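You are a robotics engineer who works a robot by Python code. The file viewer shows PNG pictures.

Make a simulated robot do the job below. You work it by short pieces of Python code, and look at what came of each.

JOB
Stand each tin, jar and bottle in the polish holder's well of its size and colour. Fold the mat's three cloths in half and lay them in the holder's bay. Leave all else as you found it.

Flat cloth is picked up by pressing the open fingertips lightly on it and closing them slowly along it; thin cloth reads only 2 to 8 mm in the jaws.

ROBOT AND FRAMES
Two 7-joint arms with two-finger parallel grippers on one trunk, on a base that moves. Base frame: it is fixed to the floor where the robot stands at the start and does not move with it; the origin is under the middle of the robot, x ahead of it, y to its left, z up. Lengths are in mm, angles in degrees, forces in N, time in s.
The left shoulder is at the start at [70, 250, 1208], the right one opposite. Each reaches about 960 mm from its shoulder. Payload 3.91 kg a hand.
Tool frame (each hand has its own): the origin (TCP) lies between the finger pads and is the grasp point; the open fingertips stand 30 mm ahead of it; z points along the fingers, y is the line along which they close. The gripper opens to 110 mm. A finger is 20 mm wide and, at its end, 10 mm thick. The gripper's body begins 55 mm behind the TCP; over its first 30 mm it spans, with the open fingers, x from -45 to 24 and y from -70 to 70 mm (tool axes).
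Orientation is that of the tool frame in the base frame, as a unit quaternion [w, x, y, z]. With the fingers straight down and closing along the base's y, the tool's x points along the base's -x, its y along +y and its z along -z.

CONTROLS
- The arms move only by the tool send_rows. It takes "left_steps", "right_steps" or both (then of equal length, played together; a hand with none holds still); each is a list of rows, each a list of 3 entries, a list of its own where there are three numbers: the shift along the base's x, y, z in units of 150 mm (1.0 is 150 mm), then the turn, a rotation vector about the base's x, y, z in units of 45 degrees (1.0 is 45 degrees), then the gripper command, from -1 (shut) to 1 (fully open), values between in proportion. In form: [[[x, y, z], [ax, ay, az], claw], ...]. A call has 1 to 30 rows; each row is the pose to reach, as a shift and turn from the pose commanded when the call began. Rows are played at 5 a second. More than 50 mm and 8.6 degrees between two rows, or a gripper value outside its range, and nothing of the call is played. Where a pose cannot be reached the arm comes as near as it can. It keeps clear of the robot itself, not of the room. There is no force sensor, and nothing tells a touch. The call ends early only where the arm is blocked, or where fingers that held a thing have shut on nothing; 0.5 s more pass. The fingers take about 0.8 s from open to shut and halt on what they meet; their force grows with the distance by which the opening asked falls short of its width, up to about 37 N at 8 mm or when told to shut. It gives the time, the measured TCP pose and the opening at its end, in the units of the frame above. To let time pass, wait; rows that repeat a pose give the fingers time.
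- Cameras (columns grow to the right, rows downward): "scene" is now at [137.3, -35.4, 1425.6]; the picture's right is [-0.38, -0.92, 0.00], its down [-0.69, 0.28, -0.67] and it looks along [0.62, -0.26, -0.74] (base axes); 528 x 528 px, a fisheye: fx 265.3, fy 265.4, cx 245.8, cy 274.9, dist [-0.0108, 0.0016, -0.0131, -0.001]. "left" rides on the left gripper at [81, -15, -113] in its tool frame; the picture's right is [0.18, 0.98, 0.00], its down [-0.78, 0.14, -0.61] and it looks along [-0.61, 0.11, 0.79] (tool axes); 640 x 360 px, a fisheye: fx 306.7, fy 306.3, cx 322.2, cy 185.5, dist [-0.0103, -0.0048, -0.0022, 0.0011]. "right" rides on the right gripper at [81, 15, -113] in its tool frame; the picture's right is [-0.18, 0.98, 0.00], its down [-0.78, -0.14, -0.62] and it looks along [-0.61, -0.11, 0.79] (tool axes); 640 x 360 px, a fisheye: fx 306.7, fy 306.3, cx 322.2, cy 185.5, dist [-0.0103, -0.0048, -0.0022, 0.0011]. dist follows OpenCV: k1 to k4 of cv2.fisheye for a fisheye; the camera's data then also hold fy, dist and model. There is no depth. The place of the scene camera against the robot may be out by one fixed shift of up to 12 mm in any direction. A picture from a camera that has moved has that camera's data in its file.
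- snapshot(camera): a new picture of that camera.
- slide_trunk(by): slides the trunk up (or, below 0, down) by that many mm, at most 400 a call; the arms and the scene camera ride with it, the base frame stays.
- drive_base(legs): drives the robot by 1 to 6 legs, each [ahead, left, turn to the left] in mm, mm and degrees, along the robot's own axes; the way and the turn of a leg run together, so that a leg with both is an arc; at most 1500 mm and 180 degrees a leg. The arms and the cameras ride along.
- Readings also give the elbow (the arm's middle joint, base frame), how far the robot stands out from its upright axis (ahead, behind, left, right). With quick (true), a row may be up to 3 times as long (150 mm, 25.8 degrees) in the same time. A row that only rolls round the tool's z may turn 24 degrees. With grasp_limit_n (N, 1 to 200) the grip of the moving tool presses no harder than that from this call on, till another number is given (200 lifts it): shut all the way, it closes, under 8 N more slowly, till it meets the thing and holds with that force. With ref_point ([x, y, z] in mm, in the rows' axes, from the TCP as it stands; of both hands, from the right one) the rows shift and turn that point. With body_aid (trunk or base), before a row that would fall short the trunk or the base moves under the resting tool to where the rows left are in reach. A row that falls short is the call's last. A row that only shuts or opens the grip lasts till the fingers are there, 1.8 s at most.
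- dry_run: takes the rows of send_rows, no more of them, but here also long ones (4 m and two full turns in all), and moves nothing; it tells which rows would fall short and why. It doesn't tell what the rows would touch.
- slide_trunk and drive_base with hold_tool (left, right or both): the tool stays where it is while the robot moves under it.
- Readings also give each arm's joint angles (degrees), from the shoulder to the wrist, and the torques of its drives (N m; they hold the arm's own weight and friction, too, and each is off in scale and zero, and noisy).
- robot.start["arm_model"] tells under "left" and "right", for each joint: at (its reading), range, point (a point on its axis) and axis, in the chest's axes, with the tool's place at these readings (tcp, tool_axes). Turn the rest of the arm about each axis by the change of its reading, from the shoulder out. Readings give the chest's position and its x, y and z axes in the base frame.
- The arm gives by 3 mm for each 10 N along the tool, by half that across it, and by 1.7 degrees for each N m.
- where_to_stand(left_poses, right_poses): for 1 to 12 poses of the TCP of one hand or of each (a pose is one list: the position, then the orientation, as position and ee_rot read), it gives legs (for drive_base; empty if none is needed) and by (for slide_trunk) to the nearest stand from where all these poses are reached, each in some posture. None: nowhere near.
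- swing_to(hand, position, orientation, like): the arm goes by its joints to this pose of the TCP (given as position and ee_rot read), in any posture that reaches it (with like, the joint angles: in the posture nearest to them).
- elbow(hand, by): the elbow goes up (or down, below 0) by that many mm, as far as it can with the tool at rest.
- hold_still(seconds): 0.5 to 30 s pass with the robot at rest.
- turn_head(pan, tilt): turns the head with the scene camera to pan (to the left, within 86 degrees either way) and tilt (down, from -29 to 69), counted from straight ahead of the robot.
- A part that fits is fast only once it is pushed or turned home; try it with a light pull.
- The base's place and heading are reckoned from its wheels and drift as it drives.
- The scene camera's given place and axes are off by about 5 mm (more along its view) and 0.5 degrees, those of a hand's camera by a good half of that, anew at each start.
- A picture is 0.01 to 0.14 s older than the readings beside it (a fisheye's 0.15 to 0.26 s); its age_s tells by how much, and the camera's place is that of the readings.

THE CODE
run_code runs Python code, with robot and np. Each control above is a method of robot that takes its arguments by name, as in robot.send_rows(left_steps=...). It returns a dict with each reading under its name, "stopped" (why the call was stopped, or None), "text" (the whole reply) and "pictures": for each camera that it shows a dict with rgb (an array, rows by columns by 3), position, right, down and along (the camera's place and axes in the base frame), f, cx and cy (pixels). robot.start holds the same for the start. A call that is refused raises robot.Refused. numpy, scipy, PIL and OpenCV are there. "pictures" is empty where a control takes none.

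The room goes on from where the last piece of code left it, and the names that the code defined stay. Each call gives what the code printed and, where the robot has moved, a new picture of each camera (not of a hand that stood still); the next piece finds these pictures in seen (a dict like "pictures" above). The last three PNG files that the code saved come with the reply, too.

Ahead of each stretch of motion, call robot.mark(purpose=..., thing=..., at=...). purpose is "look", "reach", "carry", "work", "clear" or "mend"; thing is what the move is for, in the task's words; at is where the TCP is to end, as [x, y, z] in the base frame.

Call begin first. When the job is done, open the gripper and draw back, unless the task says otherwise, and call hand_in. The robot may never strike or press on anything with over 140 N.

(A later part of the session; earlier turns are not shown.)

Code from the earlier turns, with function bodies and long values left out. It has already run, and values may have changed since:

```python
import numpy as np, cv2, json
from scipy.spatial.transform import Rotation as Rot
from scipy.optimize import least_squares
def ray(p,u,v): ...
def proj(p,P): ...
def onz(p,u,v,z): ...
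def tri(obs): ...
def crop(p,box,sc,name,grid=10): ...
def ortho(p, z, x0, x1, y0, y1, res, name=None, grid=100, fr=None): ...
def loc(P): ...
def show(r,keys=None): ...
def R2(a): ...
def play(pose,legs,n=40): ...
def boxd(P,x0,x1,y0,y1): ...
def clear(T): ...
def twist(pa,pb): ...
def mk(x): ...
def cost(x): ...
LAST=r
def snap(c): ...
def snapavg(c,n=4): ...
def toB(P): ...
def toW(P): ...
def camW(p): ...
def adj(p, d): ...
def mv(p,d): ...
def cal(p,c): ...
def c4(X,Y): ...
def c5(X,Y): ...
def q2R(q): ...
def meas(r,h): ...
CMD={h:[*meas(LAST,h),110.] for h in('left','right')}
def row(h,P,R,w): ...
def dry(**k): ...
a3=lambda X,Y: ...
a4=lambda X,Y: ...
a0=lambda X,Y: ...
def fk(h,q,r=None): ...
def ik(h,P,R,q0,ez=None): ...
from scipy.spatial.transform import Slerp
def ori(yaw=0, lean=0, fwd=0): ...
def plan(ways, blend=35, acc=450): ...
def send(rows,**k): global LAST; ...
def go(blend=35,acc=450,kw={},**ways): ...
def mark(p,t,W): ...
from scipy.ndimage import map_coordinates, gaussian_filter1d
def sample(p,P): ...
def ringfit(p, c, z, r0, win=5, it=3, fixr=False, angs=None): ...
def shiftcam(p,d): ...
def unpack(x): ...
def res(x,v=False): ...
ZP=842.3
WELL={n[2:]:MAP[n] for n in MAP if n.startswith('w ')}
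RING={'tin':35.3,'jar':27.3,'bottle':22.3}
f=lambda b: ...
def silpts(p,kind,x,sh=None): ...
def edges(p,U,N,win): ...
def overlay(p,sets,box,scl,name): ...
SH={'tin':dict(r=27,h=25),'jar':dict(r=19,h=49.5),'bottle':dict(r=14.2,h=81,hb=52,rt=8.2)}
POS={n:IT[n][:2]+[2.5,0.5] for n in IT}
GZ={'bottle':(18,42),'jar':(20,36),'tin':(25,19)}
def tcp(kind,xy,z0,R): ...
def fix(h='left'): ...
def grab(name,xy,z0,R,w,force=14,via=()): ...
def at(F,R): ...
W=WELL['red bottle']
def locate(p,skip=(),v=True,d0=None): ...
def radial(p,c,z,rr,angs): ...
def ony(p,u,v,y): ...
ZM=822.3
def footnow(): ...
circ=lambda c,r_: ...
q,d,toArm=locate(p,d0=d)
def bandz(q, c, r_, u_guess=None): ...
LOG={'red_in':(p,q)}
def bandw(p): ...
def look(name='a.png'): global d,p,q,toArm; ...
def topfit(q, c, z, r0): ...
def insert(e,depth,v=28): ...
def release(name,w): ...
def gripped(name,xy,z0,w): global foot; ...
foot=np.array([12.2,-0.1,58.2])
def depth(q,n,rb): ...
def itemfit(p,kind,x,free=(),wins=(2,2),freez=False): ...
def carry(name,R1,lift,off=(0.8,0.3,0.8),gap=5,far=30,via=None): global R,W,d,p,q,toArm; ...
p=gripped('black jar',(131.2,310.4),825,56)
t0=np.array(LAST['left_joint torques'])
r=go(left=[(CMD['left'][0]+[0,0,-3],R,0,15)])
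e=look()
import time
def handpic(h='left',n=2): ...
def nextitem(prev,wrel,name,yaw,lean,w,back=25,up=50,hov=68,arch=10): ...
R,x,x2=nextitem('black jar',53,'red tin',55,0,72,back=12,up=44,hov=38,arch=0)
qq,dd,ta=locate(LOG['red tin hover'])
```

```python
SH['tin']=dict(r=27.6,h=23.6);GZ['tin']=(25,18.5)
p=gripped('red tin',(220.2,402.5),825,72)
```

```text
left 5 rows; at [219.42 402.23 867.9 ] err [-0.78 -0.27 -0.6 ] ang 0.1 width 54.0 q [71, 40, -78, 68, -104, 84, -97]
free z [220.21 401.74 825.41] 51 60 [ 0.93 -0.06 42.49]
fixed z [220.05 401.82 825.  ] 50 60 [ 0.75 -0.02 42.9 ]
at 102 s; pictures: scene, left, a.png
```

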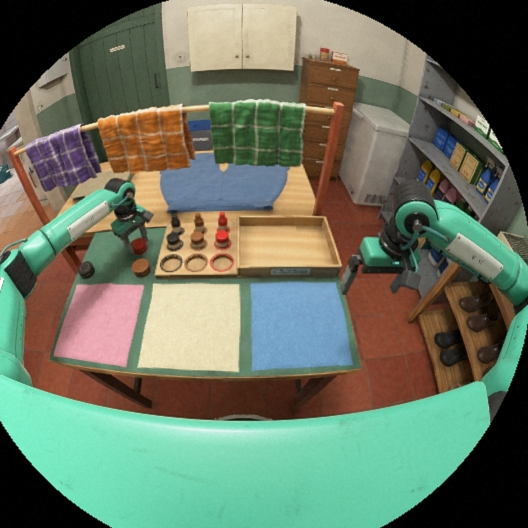

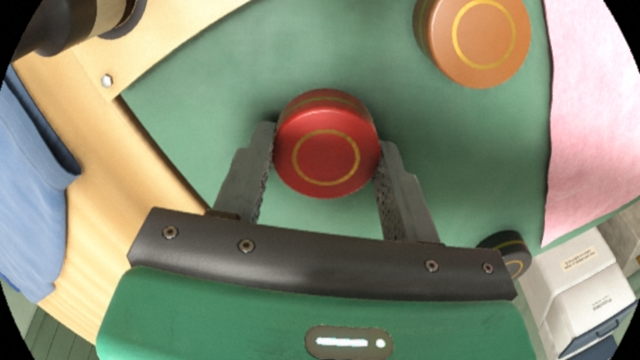

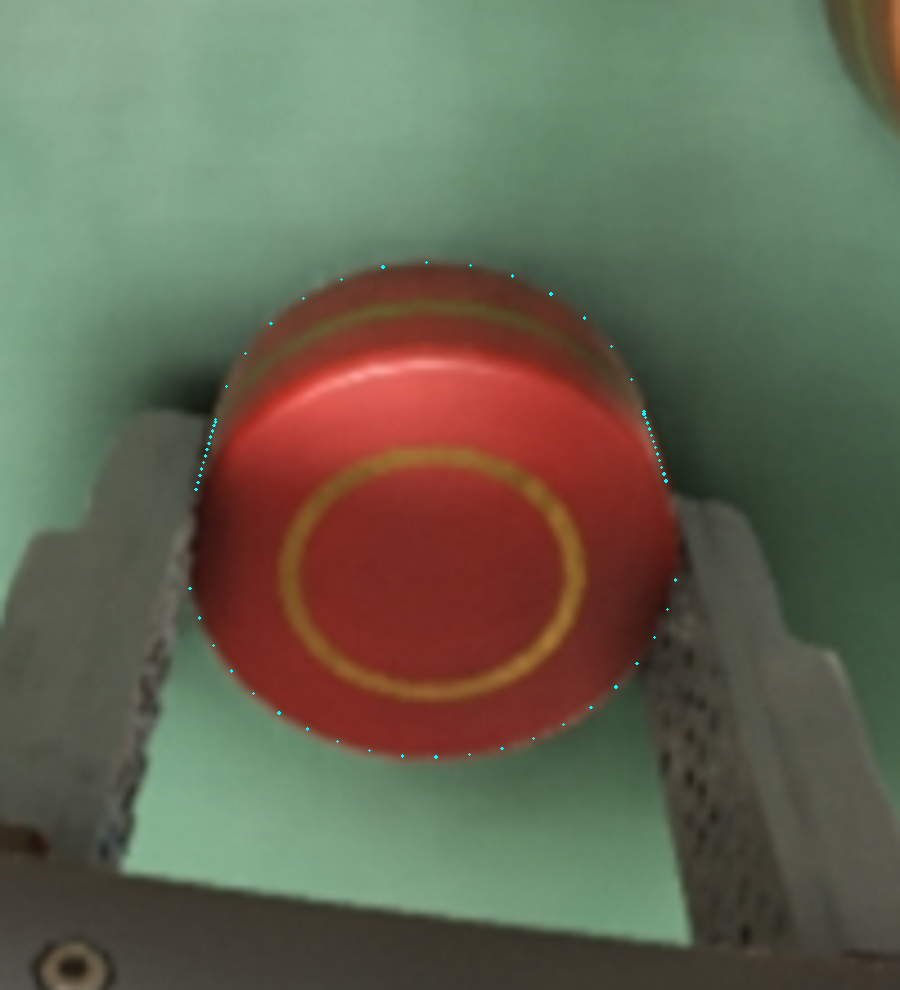

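```python
e=carry('red tin',ori(58,0),62,off=(0.8,0.0,1.0),gap=6,via=(320,335))
```

```text
left 13 rows; at [501.09 319.18 891.1 ] err [ 0.51 -0.41 -1.1 ] ang 0.2 width 54.0 q [72, 21, -81, 83, -108, 90, -60]
rings ['brown jar', 'red bottle', 'red jar', 'red tin'] d [ 0.61 -0.4   0.1   0.19  0.04 -0.01] max res 3.2944317150316778
well [499.94 319.06 842.04] foot [501.68 318.9  848.2 ] diff [-1.74  0.15 -6.16]
at 105 s; pictures: scene, left, a.png
```

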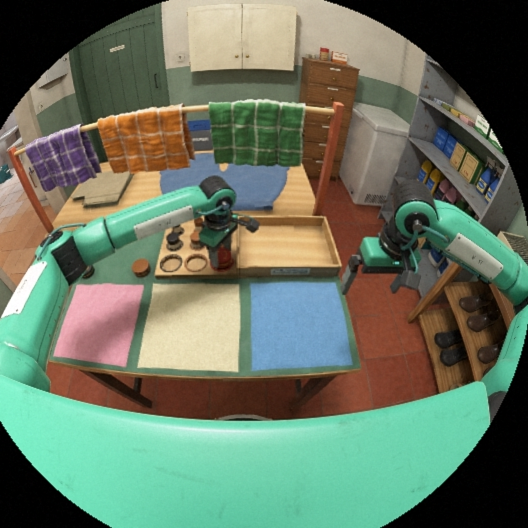

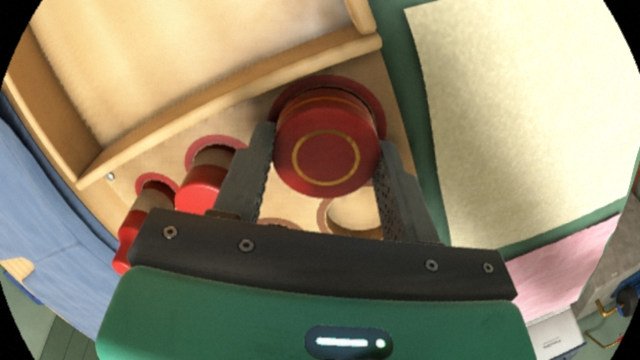

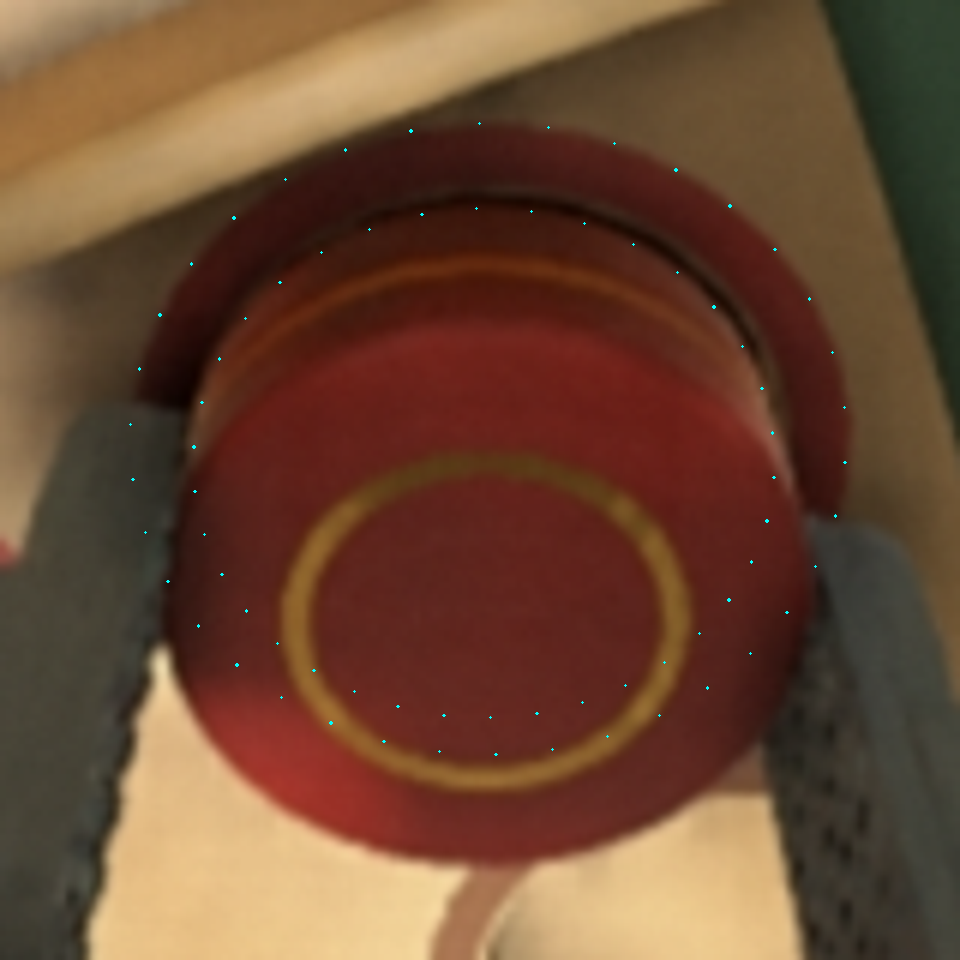

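```python
def locate(p,skip=(),v=True,d0=None):
    d=np.array([0.8,-0.6,-1.5,0.1,0.5,-0.1]) if d0 is None else np.array(d0,float)
    an=np.radians(np.arange(0,360,4));img=p['rgb'].astype(float)
    for win in(3.5,2,1.5):
        q=shiftcam(p,d);pts=[]
        for n,c in WELL.items():
            r0=RING[n.split()[1]];rr=r0+np.arange(-win-1,win+1.01,.2)
            P_=np.stack([c[0]+np.outer(np.cos(an),rr),c[1]+np.outer(np.sin(an),rr),np.full((len(an),len(rr)),ZP)],-1)
            S,ok=sample(q,P_);g=gaussian_filter1d(S[...,1],3,axis=1,order=1,mode='nearest')[:,5:-5];j=g.argmax(1)
            ins=S[:,:4].mean(1);out=S[:,-4:].mean(1)
            wood=(out[:,1]>.62*out[:,0])&(out[:,1]<1.02*out[:,0])&(out[:,2]<.85*out[:,1])&(out[:,1]>1.18*ins[:,1])
            m=ok.all(1)&wood&(j>0)&(j<g.shape[1]-1)
            for i in np.where(m)[0]:pts.append((*proj(q,P_[i,j[i]+5]),c[0],c[1],r0))
        pts=np.array(pts);D0=np.array([ray(p,u,v_) for u,v_ in pts[:,:2]])
        def f(d):
            D_=Rot.from_rotvec(np.radians(d[3:])).apply(D0);o_=p['position']+d[:3];X=o_+D_*((ZP-o_[2])/D_[:,2])[:,None]
            return np.r_[(np.linalg.norm(X[:,:2]-pts[:,2:4],axis=1)-pts[:,4])/0.3,d[:3]/2.5,(d[3:]-[0.1,0.5,-0.15])/0.25]
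        o=least_squares(f,d,loss='cauchy');d=o.x
    if v:print('edge points',int((np.abs(o.fun[:-6])<1.5).sum()),'of',len(pts),'d',d)
    q=shiftcam(p,d);M=Rot.from_rotvec(np.radians(d[3:]))
    return q,d,(lambda X:p['position']+M.inv().apply(np.array(X,float)-q['position']))
e=look()
overlay(q,[proj(q,circ(WELL[n],RING[n.split()[1]])) for n in WELL],(90,40,450,260),3.3,'b.png')
```

```text
edge points 147 of 155 d [ 2.81 -0.5  -1.33  0.32  0.87 -0.01]
well [500.03 318.82 842.24] foot [501.68 318.9  848.2 ] diff [-1.65 -0.09 -5.96]
at 105 s; pictures: a.png, b.png
```

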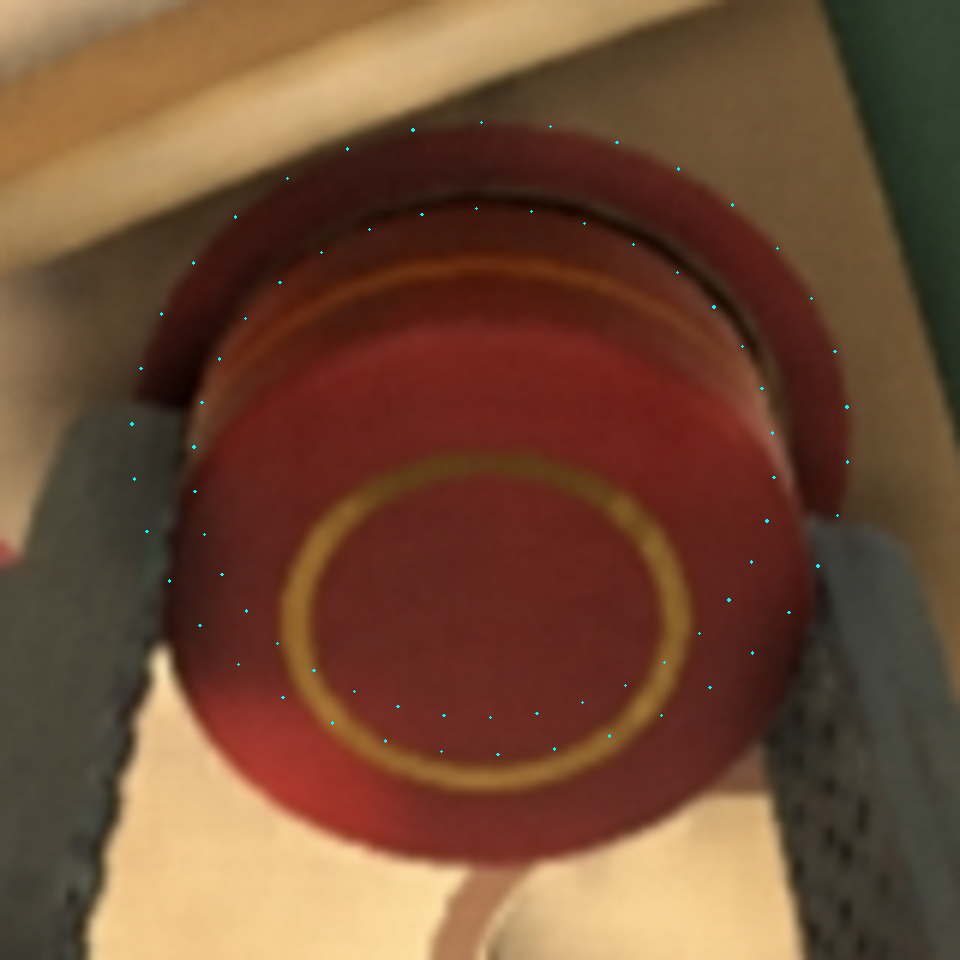

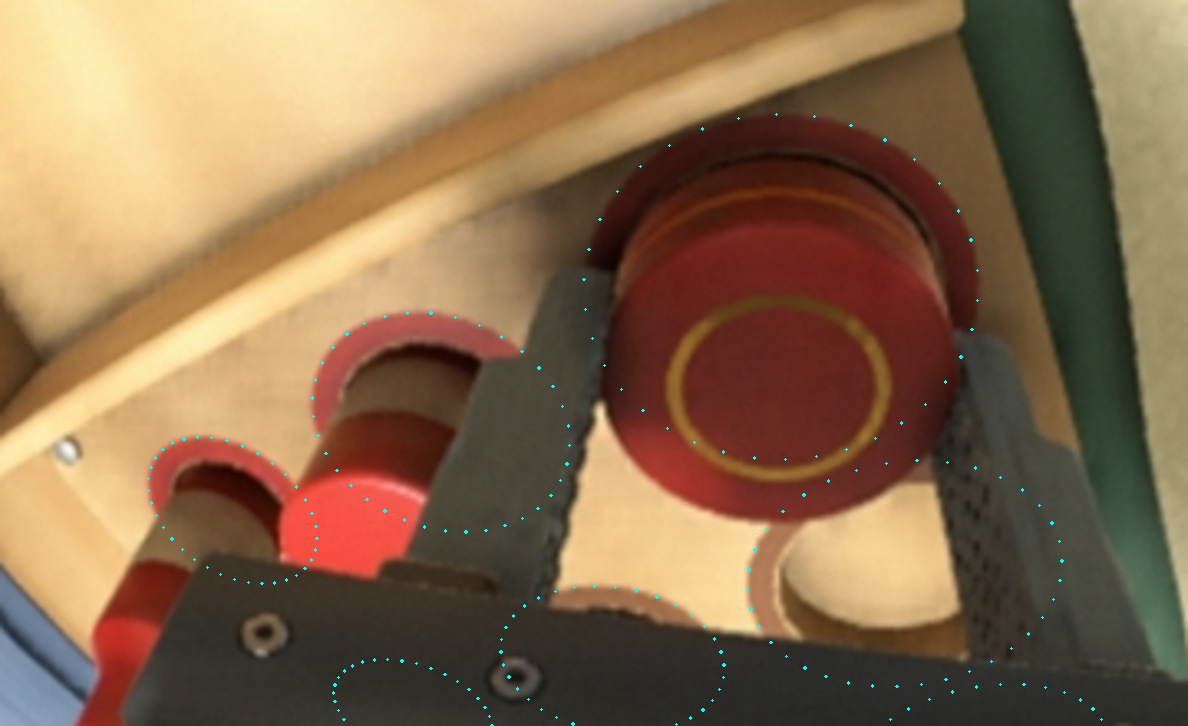

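```python
RING['tin']=35.6
e=insert(np.array([-1.45,-0.1,-7.0]),10.3)
```

```text
left 4 rows; at [499.43 319.41 876.4 ] err [ 0.3  -0.08  1.5 ] ang 0.2 width 54.0 q [71, 20, -82, 82, -108, 89, -61]
torque change [-3.28  0.54 -1.16 -0.68 -0.2  -0.15  0.01]
edge points 126 of 148 d [ 2.13 -0.91 -0.72  0.2   0.48 -0.03]
well [499.49 319.59 842.26] foot [500.02 319.13 833.5 ] diff [-0.53  0.46  8.76]
at 107 s; pictures: scene, left, a.png
```

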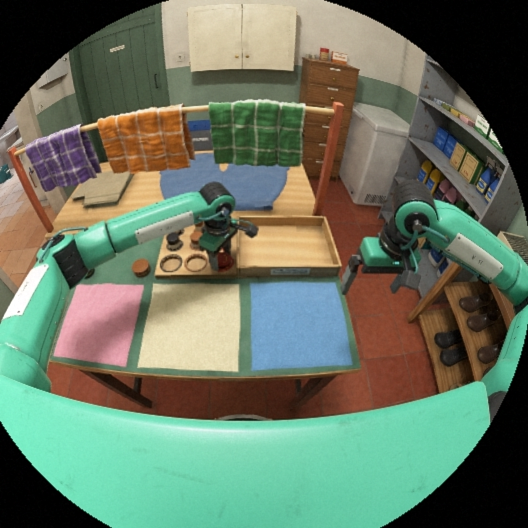

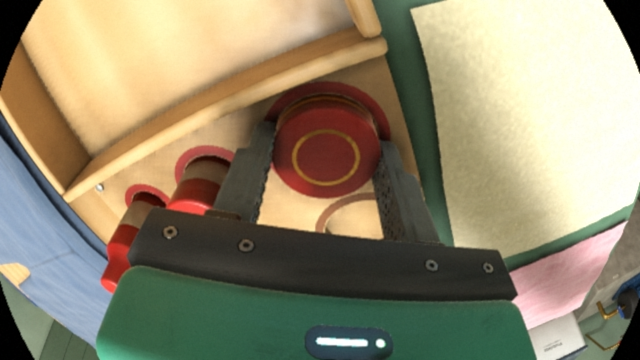

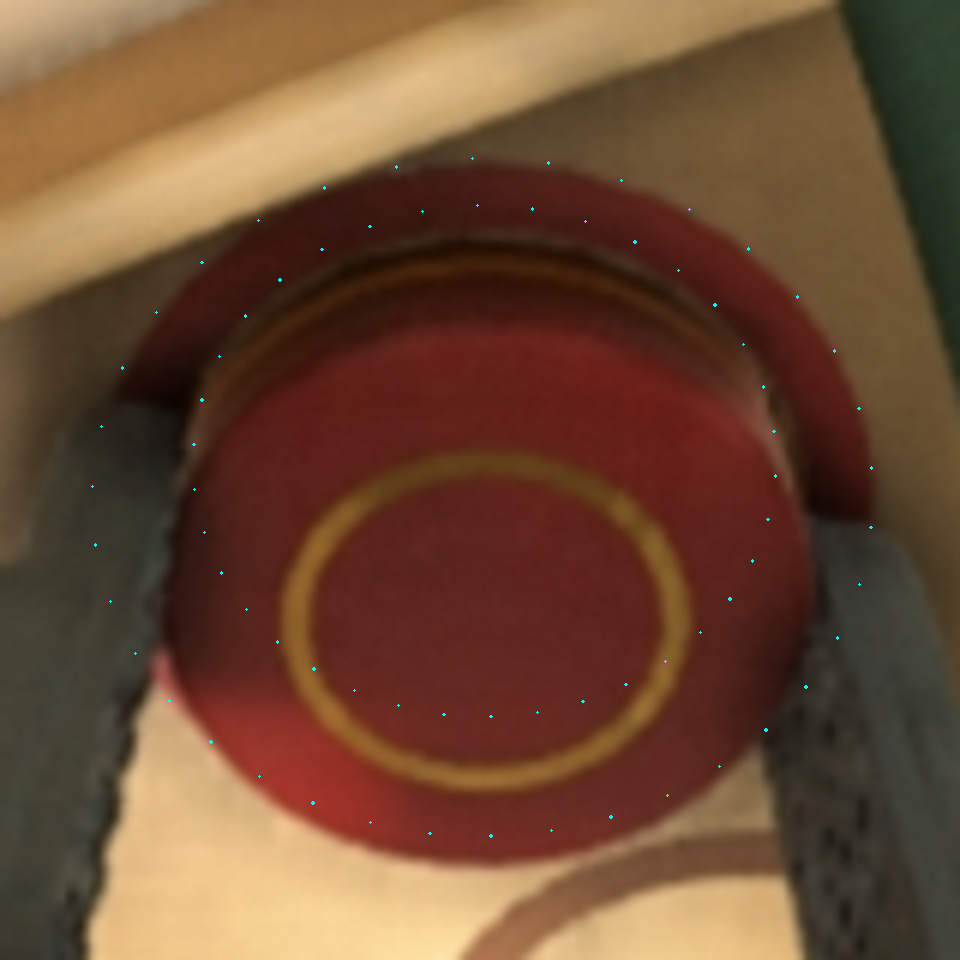

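```python
R,x,x2=nextitem('red tin',66,'brown tin',58,0,72,back=0,up=42,hov=38,arch=2)
```

```text
left 1 rows; at [499.41 319.51 876.4 ] err [0.28 0.01 0.5 ] ang 0.2 width 65.7 q [71, 20, -82, 82, -108, 89, -61]
left 9 rows; at [252.94 308.58 905.9 ] err [-0.76  0.08 -0.4 ] ang 0.1 width 71.8 q [70, 49, -78, 93, -103, 88, -78]
[250.94 309.33 825.  ] {'r': 28.21, 'h': 21.73} 56 60
free z [252.22 308.79 826.44] 54 60
at 109 s; pictures: scene, left, a.png
```

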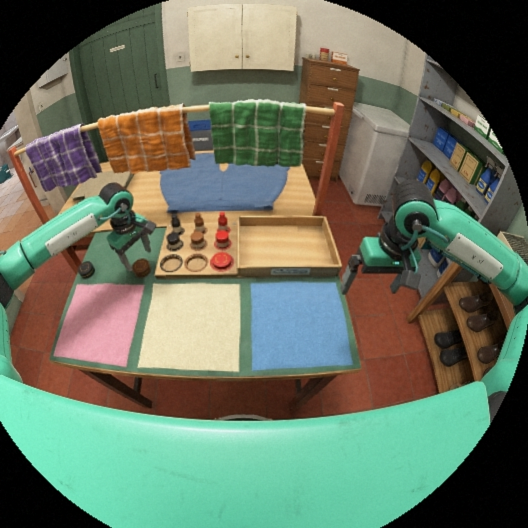

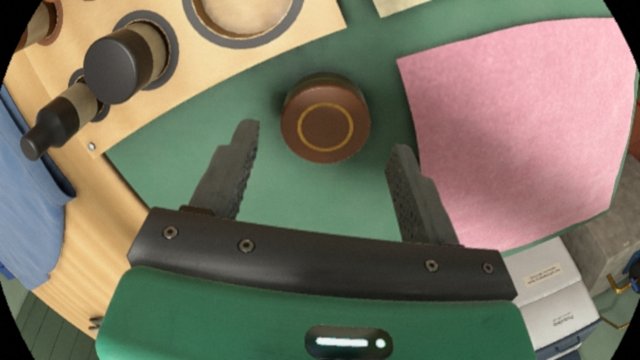

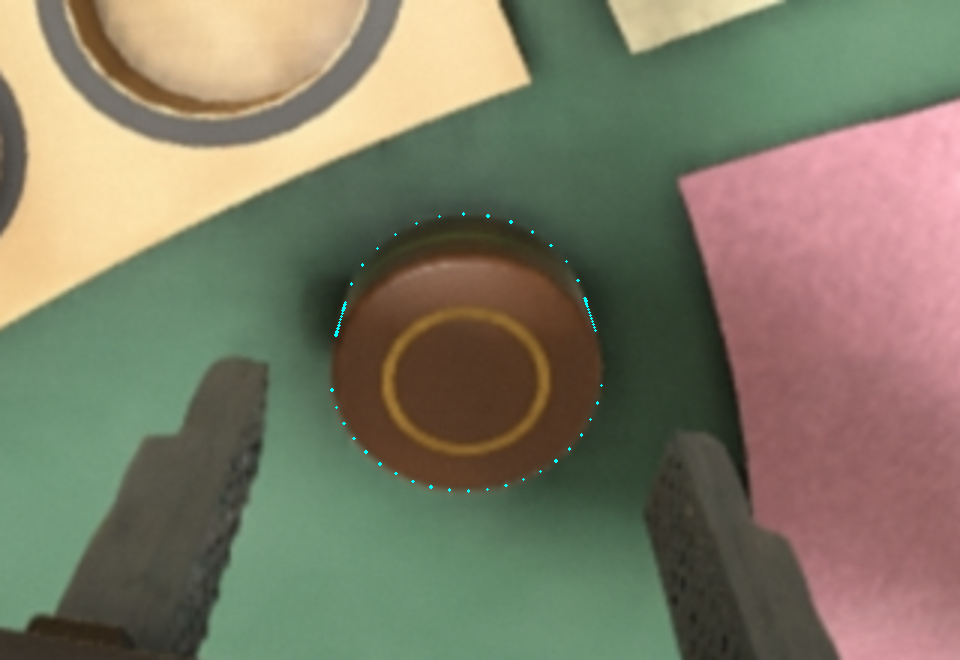

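```python
p=gripped('brown tin',(251.8,309.),825.2,72)
assert 52<LAST['left_width']<57 and np.abs(foot-[0.4,0,43]).max()<2
e=carry('brown tin',ori(58,0),42,off=(-0.1,0.1,1.0),gap=6,far=22)
```

```text
left 5 rows; at [251.08 308.77 868.3 ] err [-0.72 -0.23 -0.4 ] ang 0.3 width 54.0 q [68, 49, -79, 91, -105, 84, -79]
free z [251.52 308.85 825.57] 48 60 [ 0.52 -0.28 42.72]
fixed z [251.34 308.9  825.2 ] 50 60 [ 0.34 -0.22 43.1 ]
left 9 rows; at [423.02 319.2  891.9 ] err [-0.57  0.08 -0.5 ] ang 0.4 width 54.0 q [71, 30, -80, 88, -107, 89, -65]
edge points 303 of 332 d [ 2.41 -1.03 -1.38  0.08  0.72 -0.1 ]
well [423.62 319.69 842.65] foot [423.31 319.49 848.8 ] diff [ 0.31  0.2  -6.16]
at 115 s; pictures: scene, left, a.png
```

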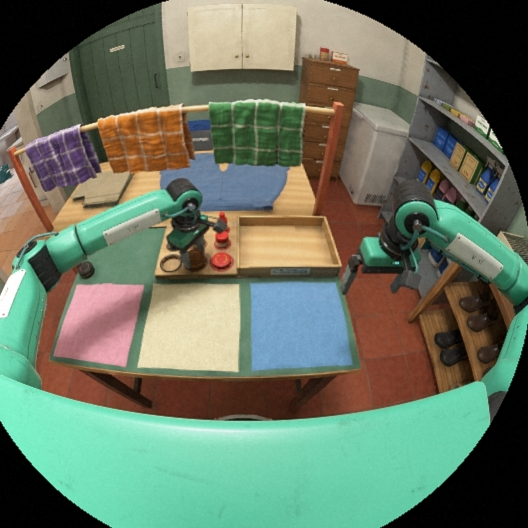

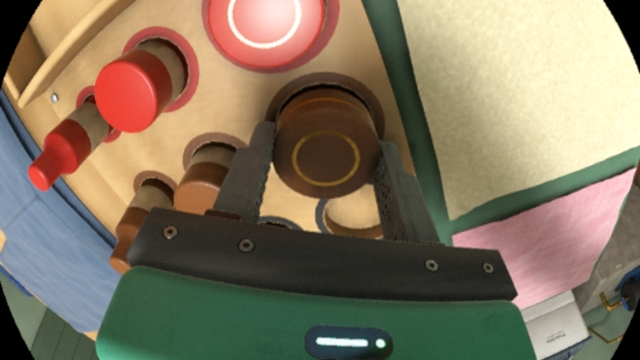

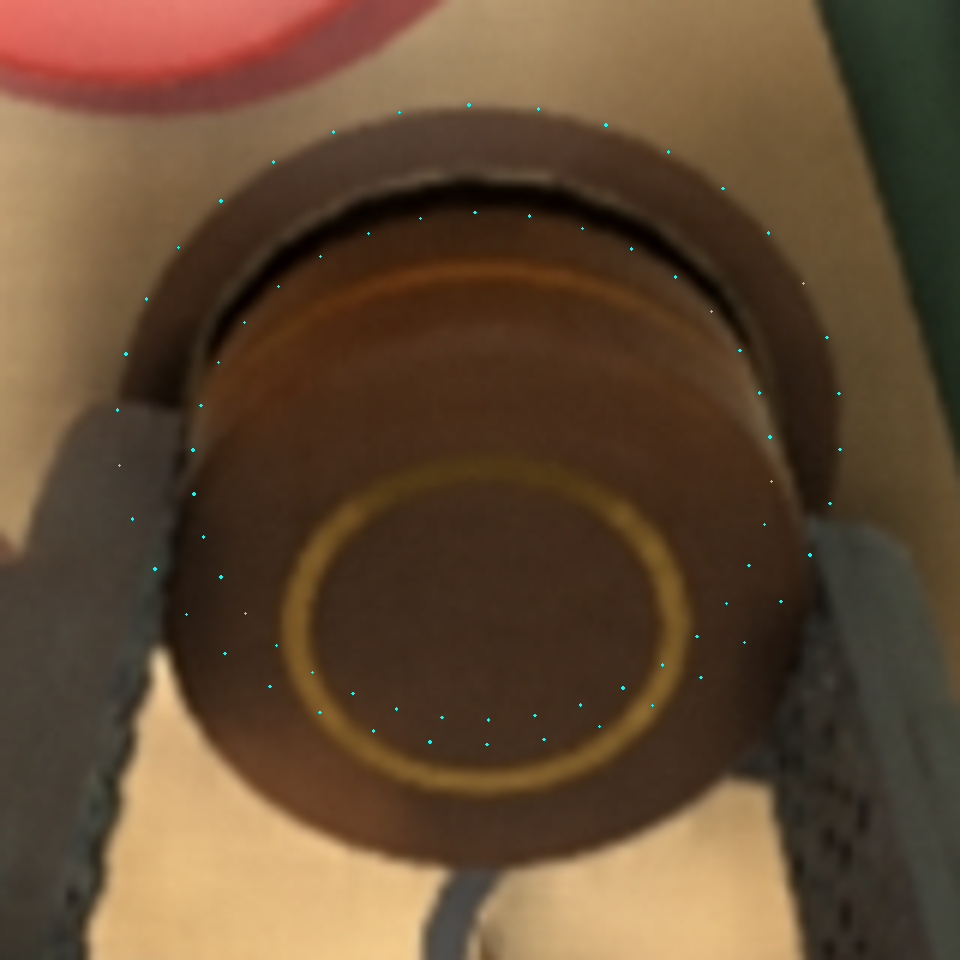

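```python
LOG['brown tin over']=(p,q)
e=insert(np.array([0.0,0.2,-6.6]),10.3)
```

```text
left 4 rows; at [423.18 319.43 876.5 ] err [-0.4   0.11  1.  ] ang 0.2 width 54.0 q [70, 30, -80, 87, -108, 88, -65]
torque change [-1.63 -0.58 -0.9   0.1  -0.05  0.14  0.1 ]
edge points 285 of 307 d [ 2.19 -1.47 -1.46  0.2   0.62 -0.12]
well [423.4  319.83 842.8 ] foot [423.63 319.6  833.4 ] diff [-0.23  0.23  9.4 ]
at 117 s; pictures: scene, left, a.png
```

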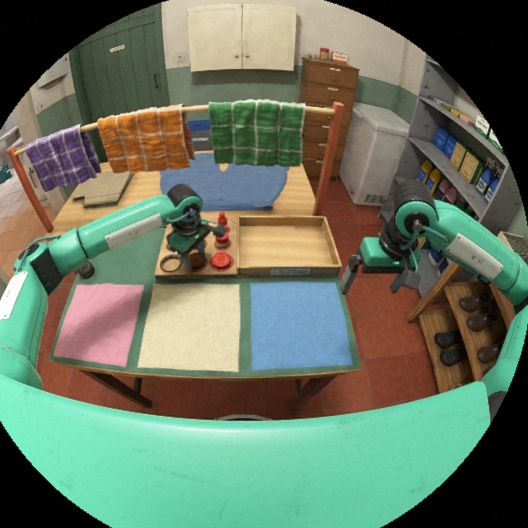

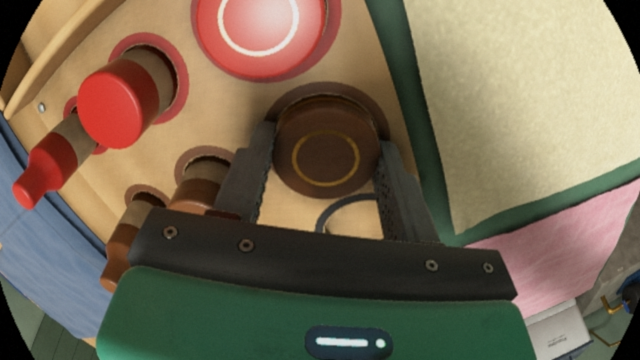

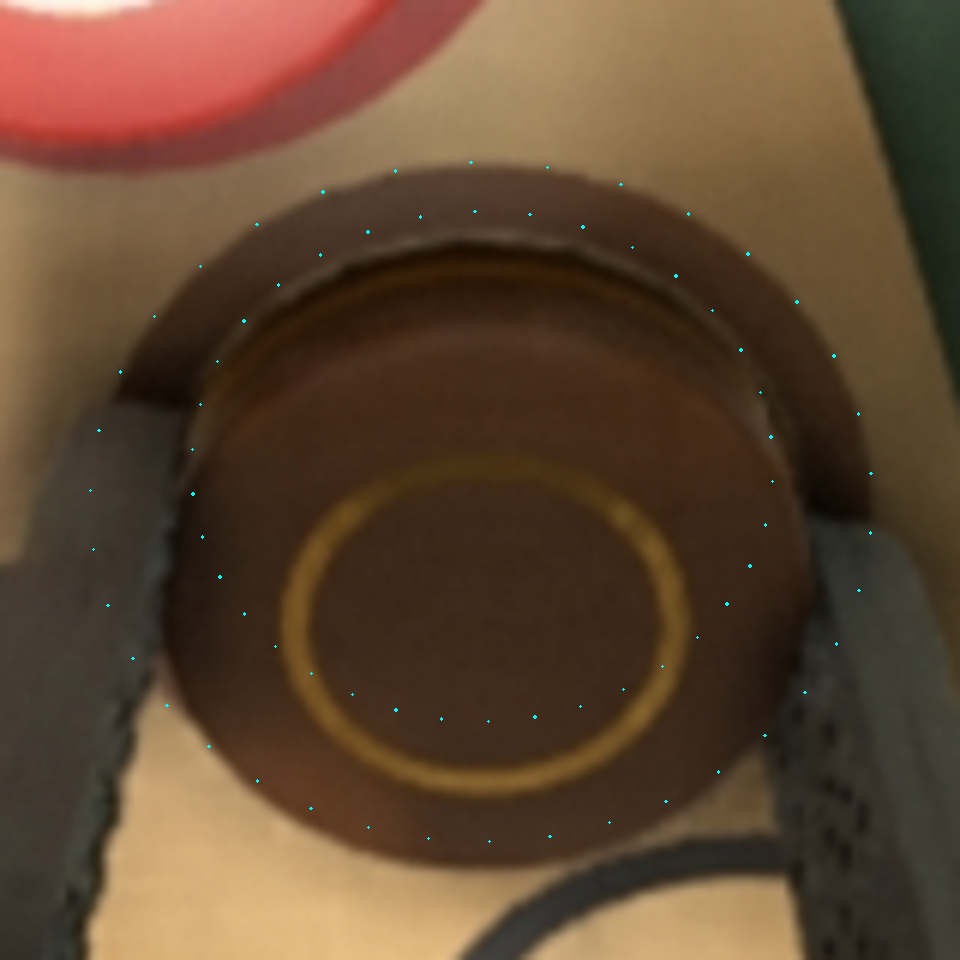

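```python
R,x,x2=nextitem('brown tin',66,'black tin',60,0,72,back=0,up=42,hov=38,arch=2)
```

```text
left 1 rows; at [422.69 319.34 876.5 ] err [-0.9   0.02  0.5 ] ang 0.4 width 65.7 q [70, 30, -80, 87, -108, 88, -65]
left 12 rows; at [ 48.21 305.04 906.1 ] err [ 0.21  0.04 -0.2 ] ang 0.3 width 71.8 q [68, 64, -74, 82, -99, 84, -102]
[ 48.04 306.56 825.  ] {'r': 26.63, 'h': 27.01} 40 60
free z [ 46.43 307.19 823.68] 41 60
at 121 s; pictures: scene, left, a.png
```

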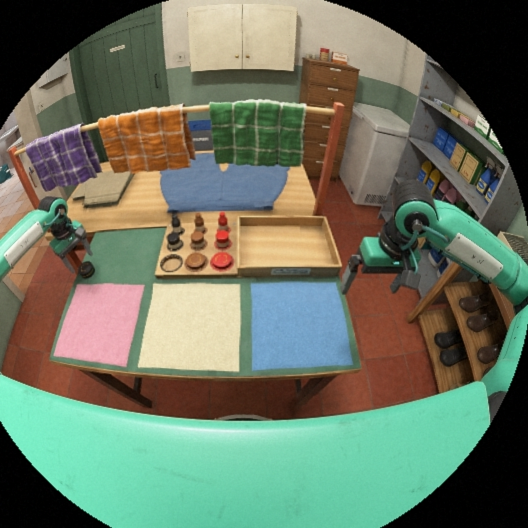

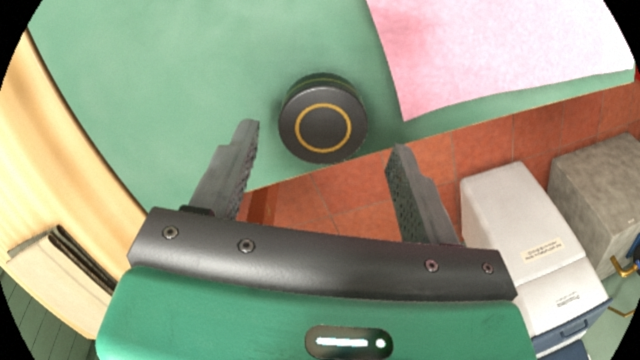

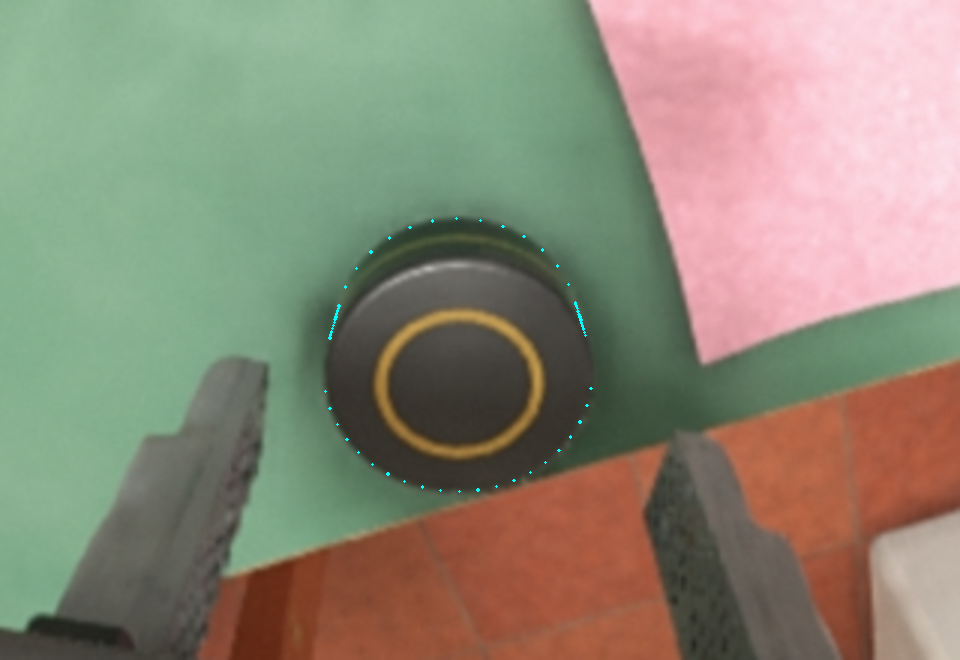

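```python
def gold(p,c,z):
    c=np.array(c,float);r_=16.;an=np.radians(np.arange(0,360,6))
    for win in(4,2.5):
        rr=r_+np.arange(-win,win,.1);P_=np.stack([c[0]+np.outer(np.cos(an),rr),c[1]+np.outer(np.sin(an),rr),np.full((len(an),len(rr)),z)],-1)
        S=sample(p,P_)[0];g=gaussian_filter1d(S[...,1]-0.6*S[...,2],5,axis=1,mode='nearest');Q=P_[np.arange(len(an)),g.argmax(1)][:,:2]
        o=least_squares(lambda x:np.linalg.norm(Q-x[:2],axis=1)-x[2],[*c,r_],loss='cauchy',f_scale=.3);c,r_=o.x[:2],o.x[2]
    return c,r_
for n,c in(('red tin',(220.2,402.5)),('brown tin',(251.8,309)),('black tin',(47,307))):
    print(n,gold(LOG[n+' hover'],c,850))
    if n+' grip' in LOG:
        pp,Pg,Rg=LOG[n+' grip'];g=gold(pp,c,850);print('  grip',g,Rg.inv().apply([*g[0],850]-Pg))
g=gold(LOG['black tin hover'],(47,307),850)[0]
p=gripped('black tin',g,825,72)
pp,Pg,Rg=LOG['black tin grip'];g=gold(pp,g,850);print(g,Rg.inv().apply([*g[0],850]-Pg))
```

```text
red tin (array([219.48, 402.8 ]), np.float64(15.69463130860813))
  grip (array([219.46, 402.17]), np.float64(15.759861721903883)) [ 0.07  0.03 17.9 ]
brown tin (array([251. , 309.4]), np.float64(15.809073397465086))
  grip (array([250.54, 309.2 ]), np.float64(15.829524547016975)) [-0.6  -0.07 18.3 ]
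black tin (array([ 46.32, 306.96]), np.float64(15.81120655216972))
left 5 rows; at [ 46.49 306.27 867.8 ] err [ 0.16 -0.68 -0.7 ] ang 0.1 width 54.3 q [65, 62, -75, 79, -100, 80, -103]
free z [ 46.11 306.47 825.79] 47 60 [-0.45 -0.06 42.01]
fixed z [ 45.77 306.61 825.  ] 49 60 [-0.82 -0.01 42.8 ]
(array([ 45.01, 306.94]), np.float64(15.805664936095088)) [-1.62  0.13 17.8 ]
at 124 s; pictures: scene, left, a.png
```

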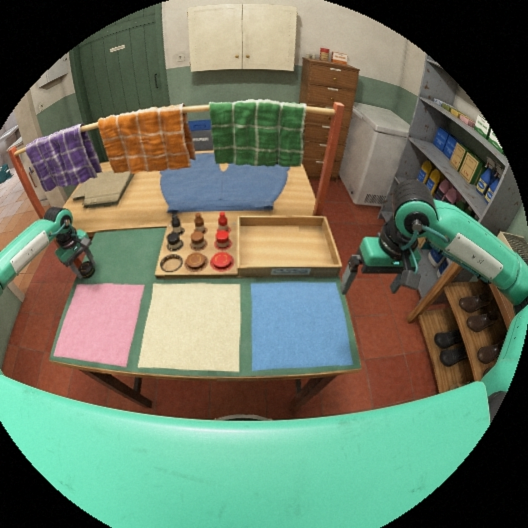

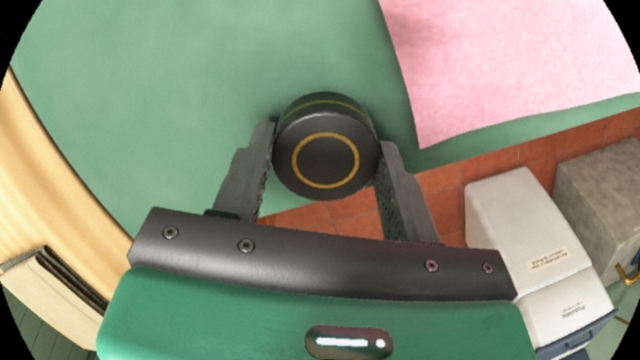

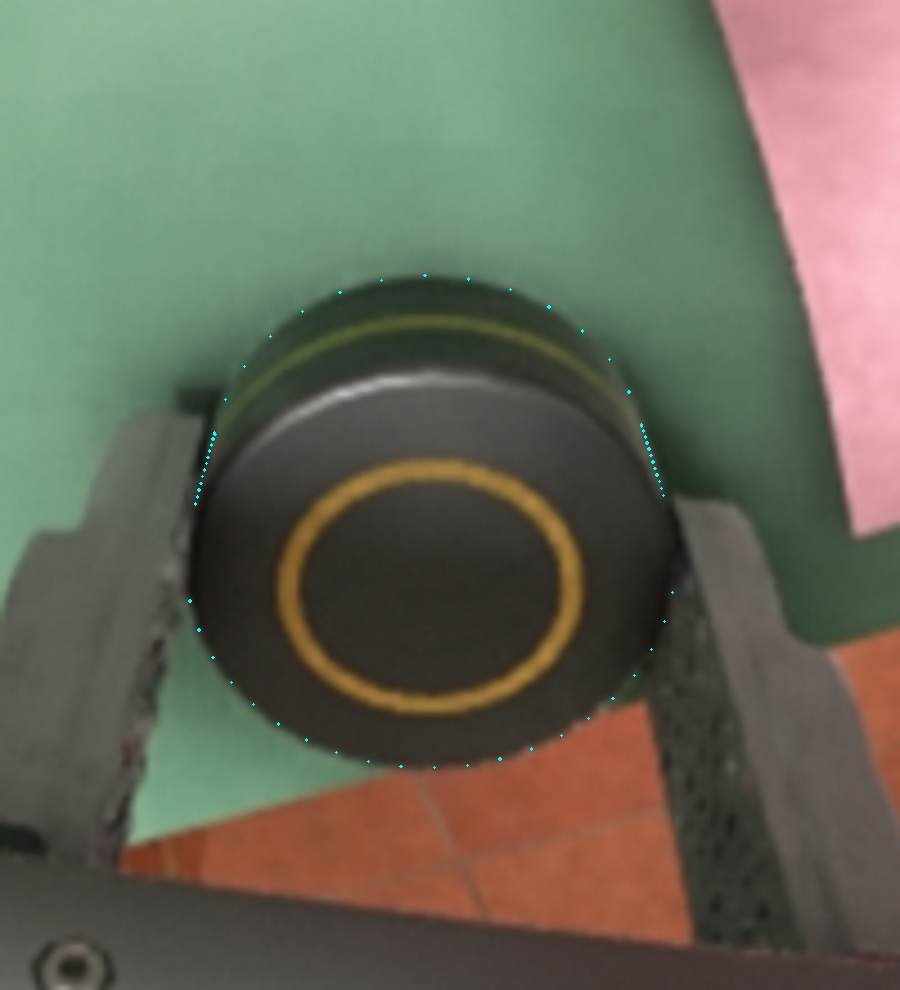

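```python
foot=np.array([-0.75,0.03,42.7])
e=carry('black tin',ori(60,0),42,off=(-0.3,0.8,1.0),gap=6,far=22)
```

```text
left 12 rows; at [347.33 318.9  891.6 ] err [-0.98 -0.36 -0.4 ] ang 0.2 width 54.3 q [69, 38, -78, 90, -106, 89, -69]
edge points 317 of 331 d [ 3.51 -0.83 -1.07 -0.15  0.61 -0.2 ]
well [346.04 319.76 842.57] foot [346.63 319.08 848.9 ] diff [-0.59  0.68 -6.33]
at 127 s; pictures: scene, left, a.png
```

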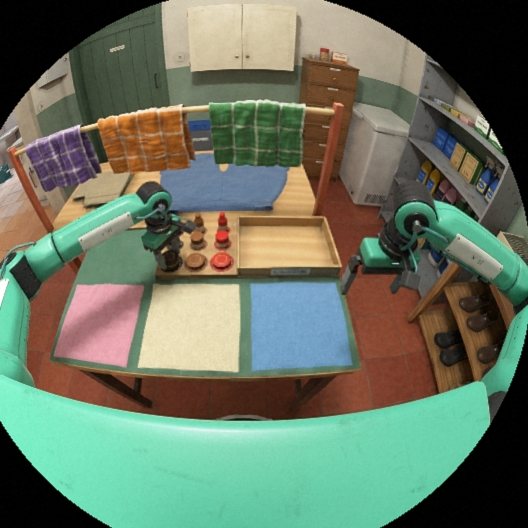

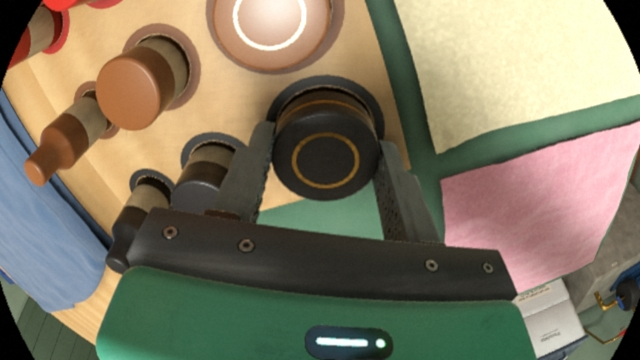

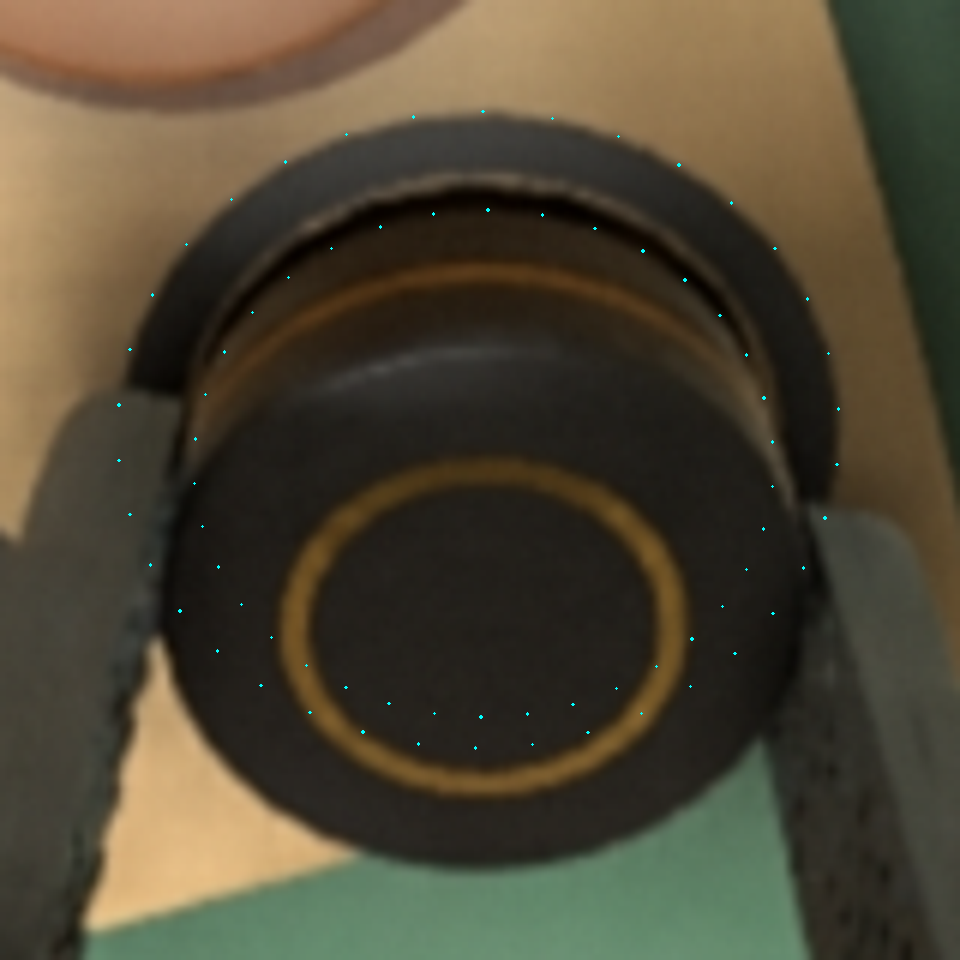

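```python
LOG['black tin over']=(p,q)
e=insert(np.array([-0.75,0.55,-6.6]),10.2)
```

```text
left 4 rows; at [348.55 318.29 881.7 ] err [ 0.99 -1.51  6.5 ] ang 0.2 width 54.3 q [68, 38, -78, 89, -107, 88, -69]
torque change [-6.42  0.57 -4.24 -2.98 -1.22 -0.34  0.01]
edge points 309 of 331 d [ 2.22 -1.05 -0.04 -0.05  0.65 -0.25]
well [347.32 319.64 841.44] foot [347.95 318.54 839.  ] diff [-0.63  1.09  2.44]
at 128 s; pictures: scene, left, a.png
```

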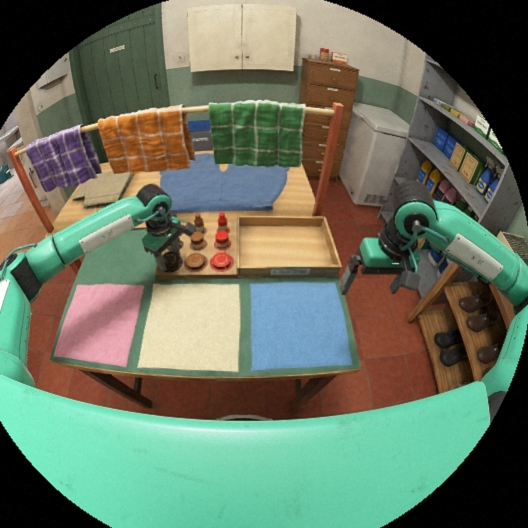

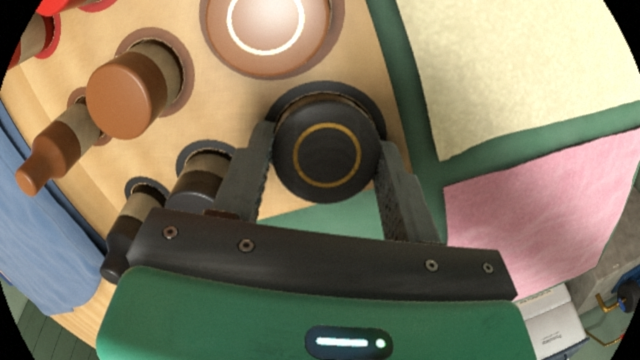

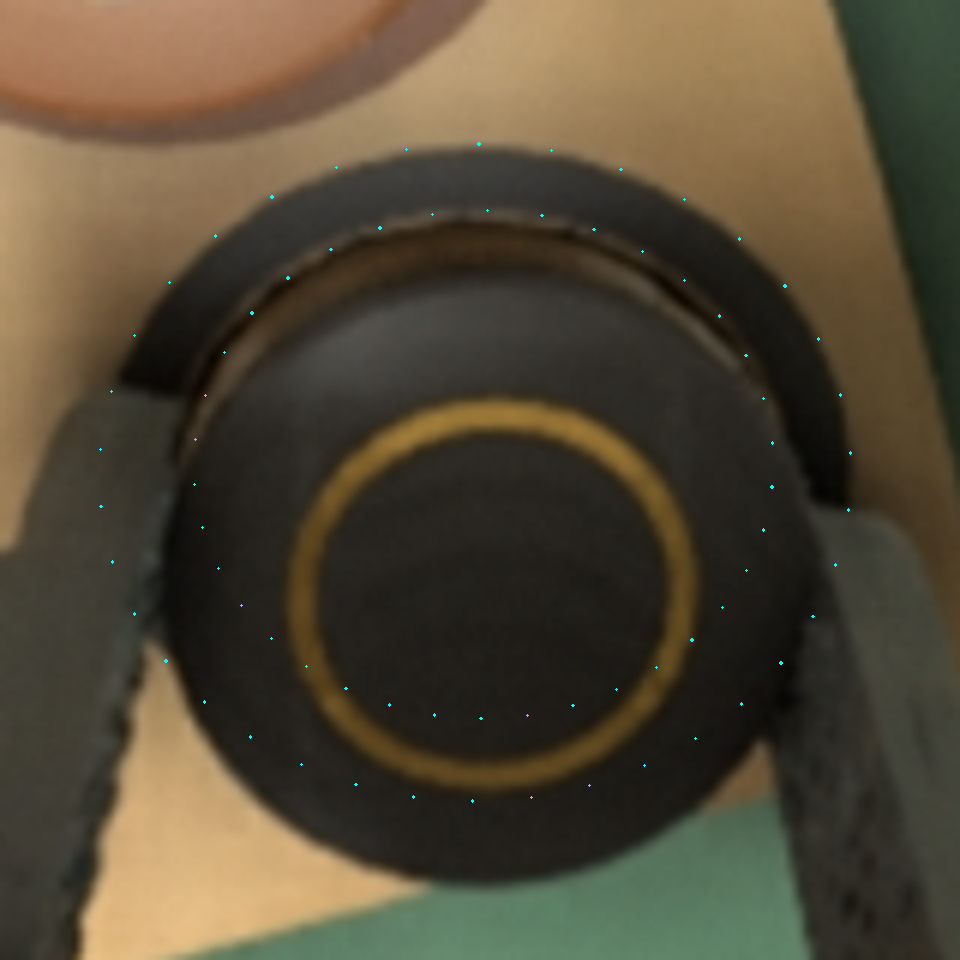

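```python
def goldpose(p,c0,n0=(0,0),r_=15.8):
    x=np.r_[c0,n0].astype(float);an=np.radians(np.arange(0,360,5))
    def pts(x,rr):
        M=Rot.from_rotvec(np.radians([x[3],x[4],0]));return x[:3]+M.apply(np.c_[rr*np.cos(an),rr*np.sin(an),0*an])
    for win in(14,6,4):
        U=proj(p,pts(x,r_));N=proj(p,pts(x,r_+.5))-U;N/=np.linalg.norm(N,axis=1)[:,None];t=np.arange(-win,win,.1)
        Q=U[:,None]+N[:,None]*t[None,:,None];im=p['rgb'].astype(float);ch=im[...,0]-im[...,2]
        g=gaussian_filter1d(map_coordinates(ch,[Q[...,1],Q[...,0]],order=1),10,axis=1,mode='nearest');Q=Q[np.arange(len(an)),g.argmax(1)]
        o=least_squares(lambda x:((proj(p,pts(x,r_))-Q)*N).sum(1),x,loss='cauchy',f_scale=.4);x=o.x
    return x,np.abs(o.fun).mean()
p_stuck=p;Pm,Rm=meas(LAST,'left')
xg,e_=goldpose(p,[349,318,865],(5,10));print('stuck',xg,e_,'tool',Rm.inv().apply(xg[:3]-Pm),'rotvec in tool',Rm.inv().apply([xg[3],xg[4],0]))
pp=LOG['black tin over'][0];print('before',goldpose(pp,[346,319,874]))
print('brown in well',goldpose(LOG['black tin over'][1],[424,319,857]))
print(toArm(W))
```

```text
stuck [350.55 317.07 864.77   8.59  10.87] 0.05337134446190096 tool [ 2.3   0.03 16.93] rotvec in tool [  2.   -13.71  -0.01]
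before (array([346.1 , 319.59, 874.41,   0.16,  -0.83]), np.float64(0.05120965958606824))
brown in well (array([418.52, 316.81, 897.46, -20.03, -28.85]), np.float64(2.379751135630746))
[347.32 319.64 841.44]
at 128 s; pictures: none, as the robot has not moved
```

```python
topt=Rm.inv().apply(xg[:3]-Pm);Rfix=Rot.from_rotvec(np.radians([xg[3],xg[4],0])).inv()
R=Rfix*Rm;Wa=toArm(W)
T_=np.array([347.0,319.7,874.8])-R.apply(topt)
mark('mend','black tin',T_-[0,0,16])
r=go(left=[(Pm+[-0.3,0.4,1.5],Rm,0,40),(T_,R,0,110)],blend=2)
p=handpic();q,d,toArm=locate(p);Pm,Rm=meas(LAST,'left')
xg2,e_=goldpose(p,Pm+Rm.apply(topt));print(xg2,e_,'well',toArm(W),'tool',Rm.inv().apply(xg2[:3]-Pm))
overlay(p,[proj(p,circ(toArm(W),35.6))],(240,50,420,220),5,'a.png')
```

```text
left 6 rows; at [341.29 323.47 890.8 ] err [-0.58  0.08  0.12] ang 0.2 width 54.3 q [67, 39, -73, 83, -94, 88, -78]
edge points 331 of 345 d [ 3.14 -1.13 -1.67  0.29  1.34 -0.09]
[346.71 319.41 875.52   1.5    1.03] 0.12743350562127628 well [348.87 318.98 842.77] tool [ 2.84  0.21 16.46]
at 130 s; pictures: scene, left, a.png
```

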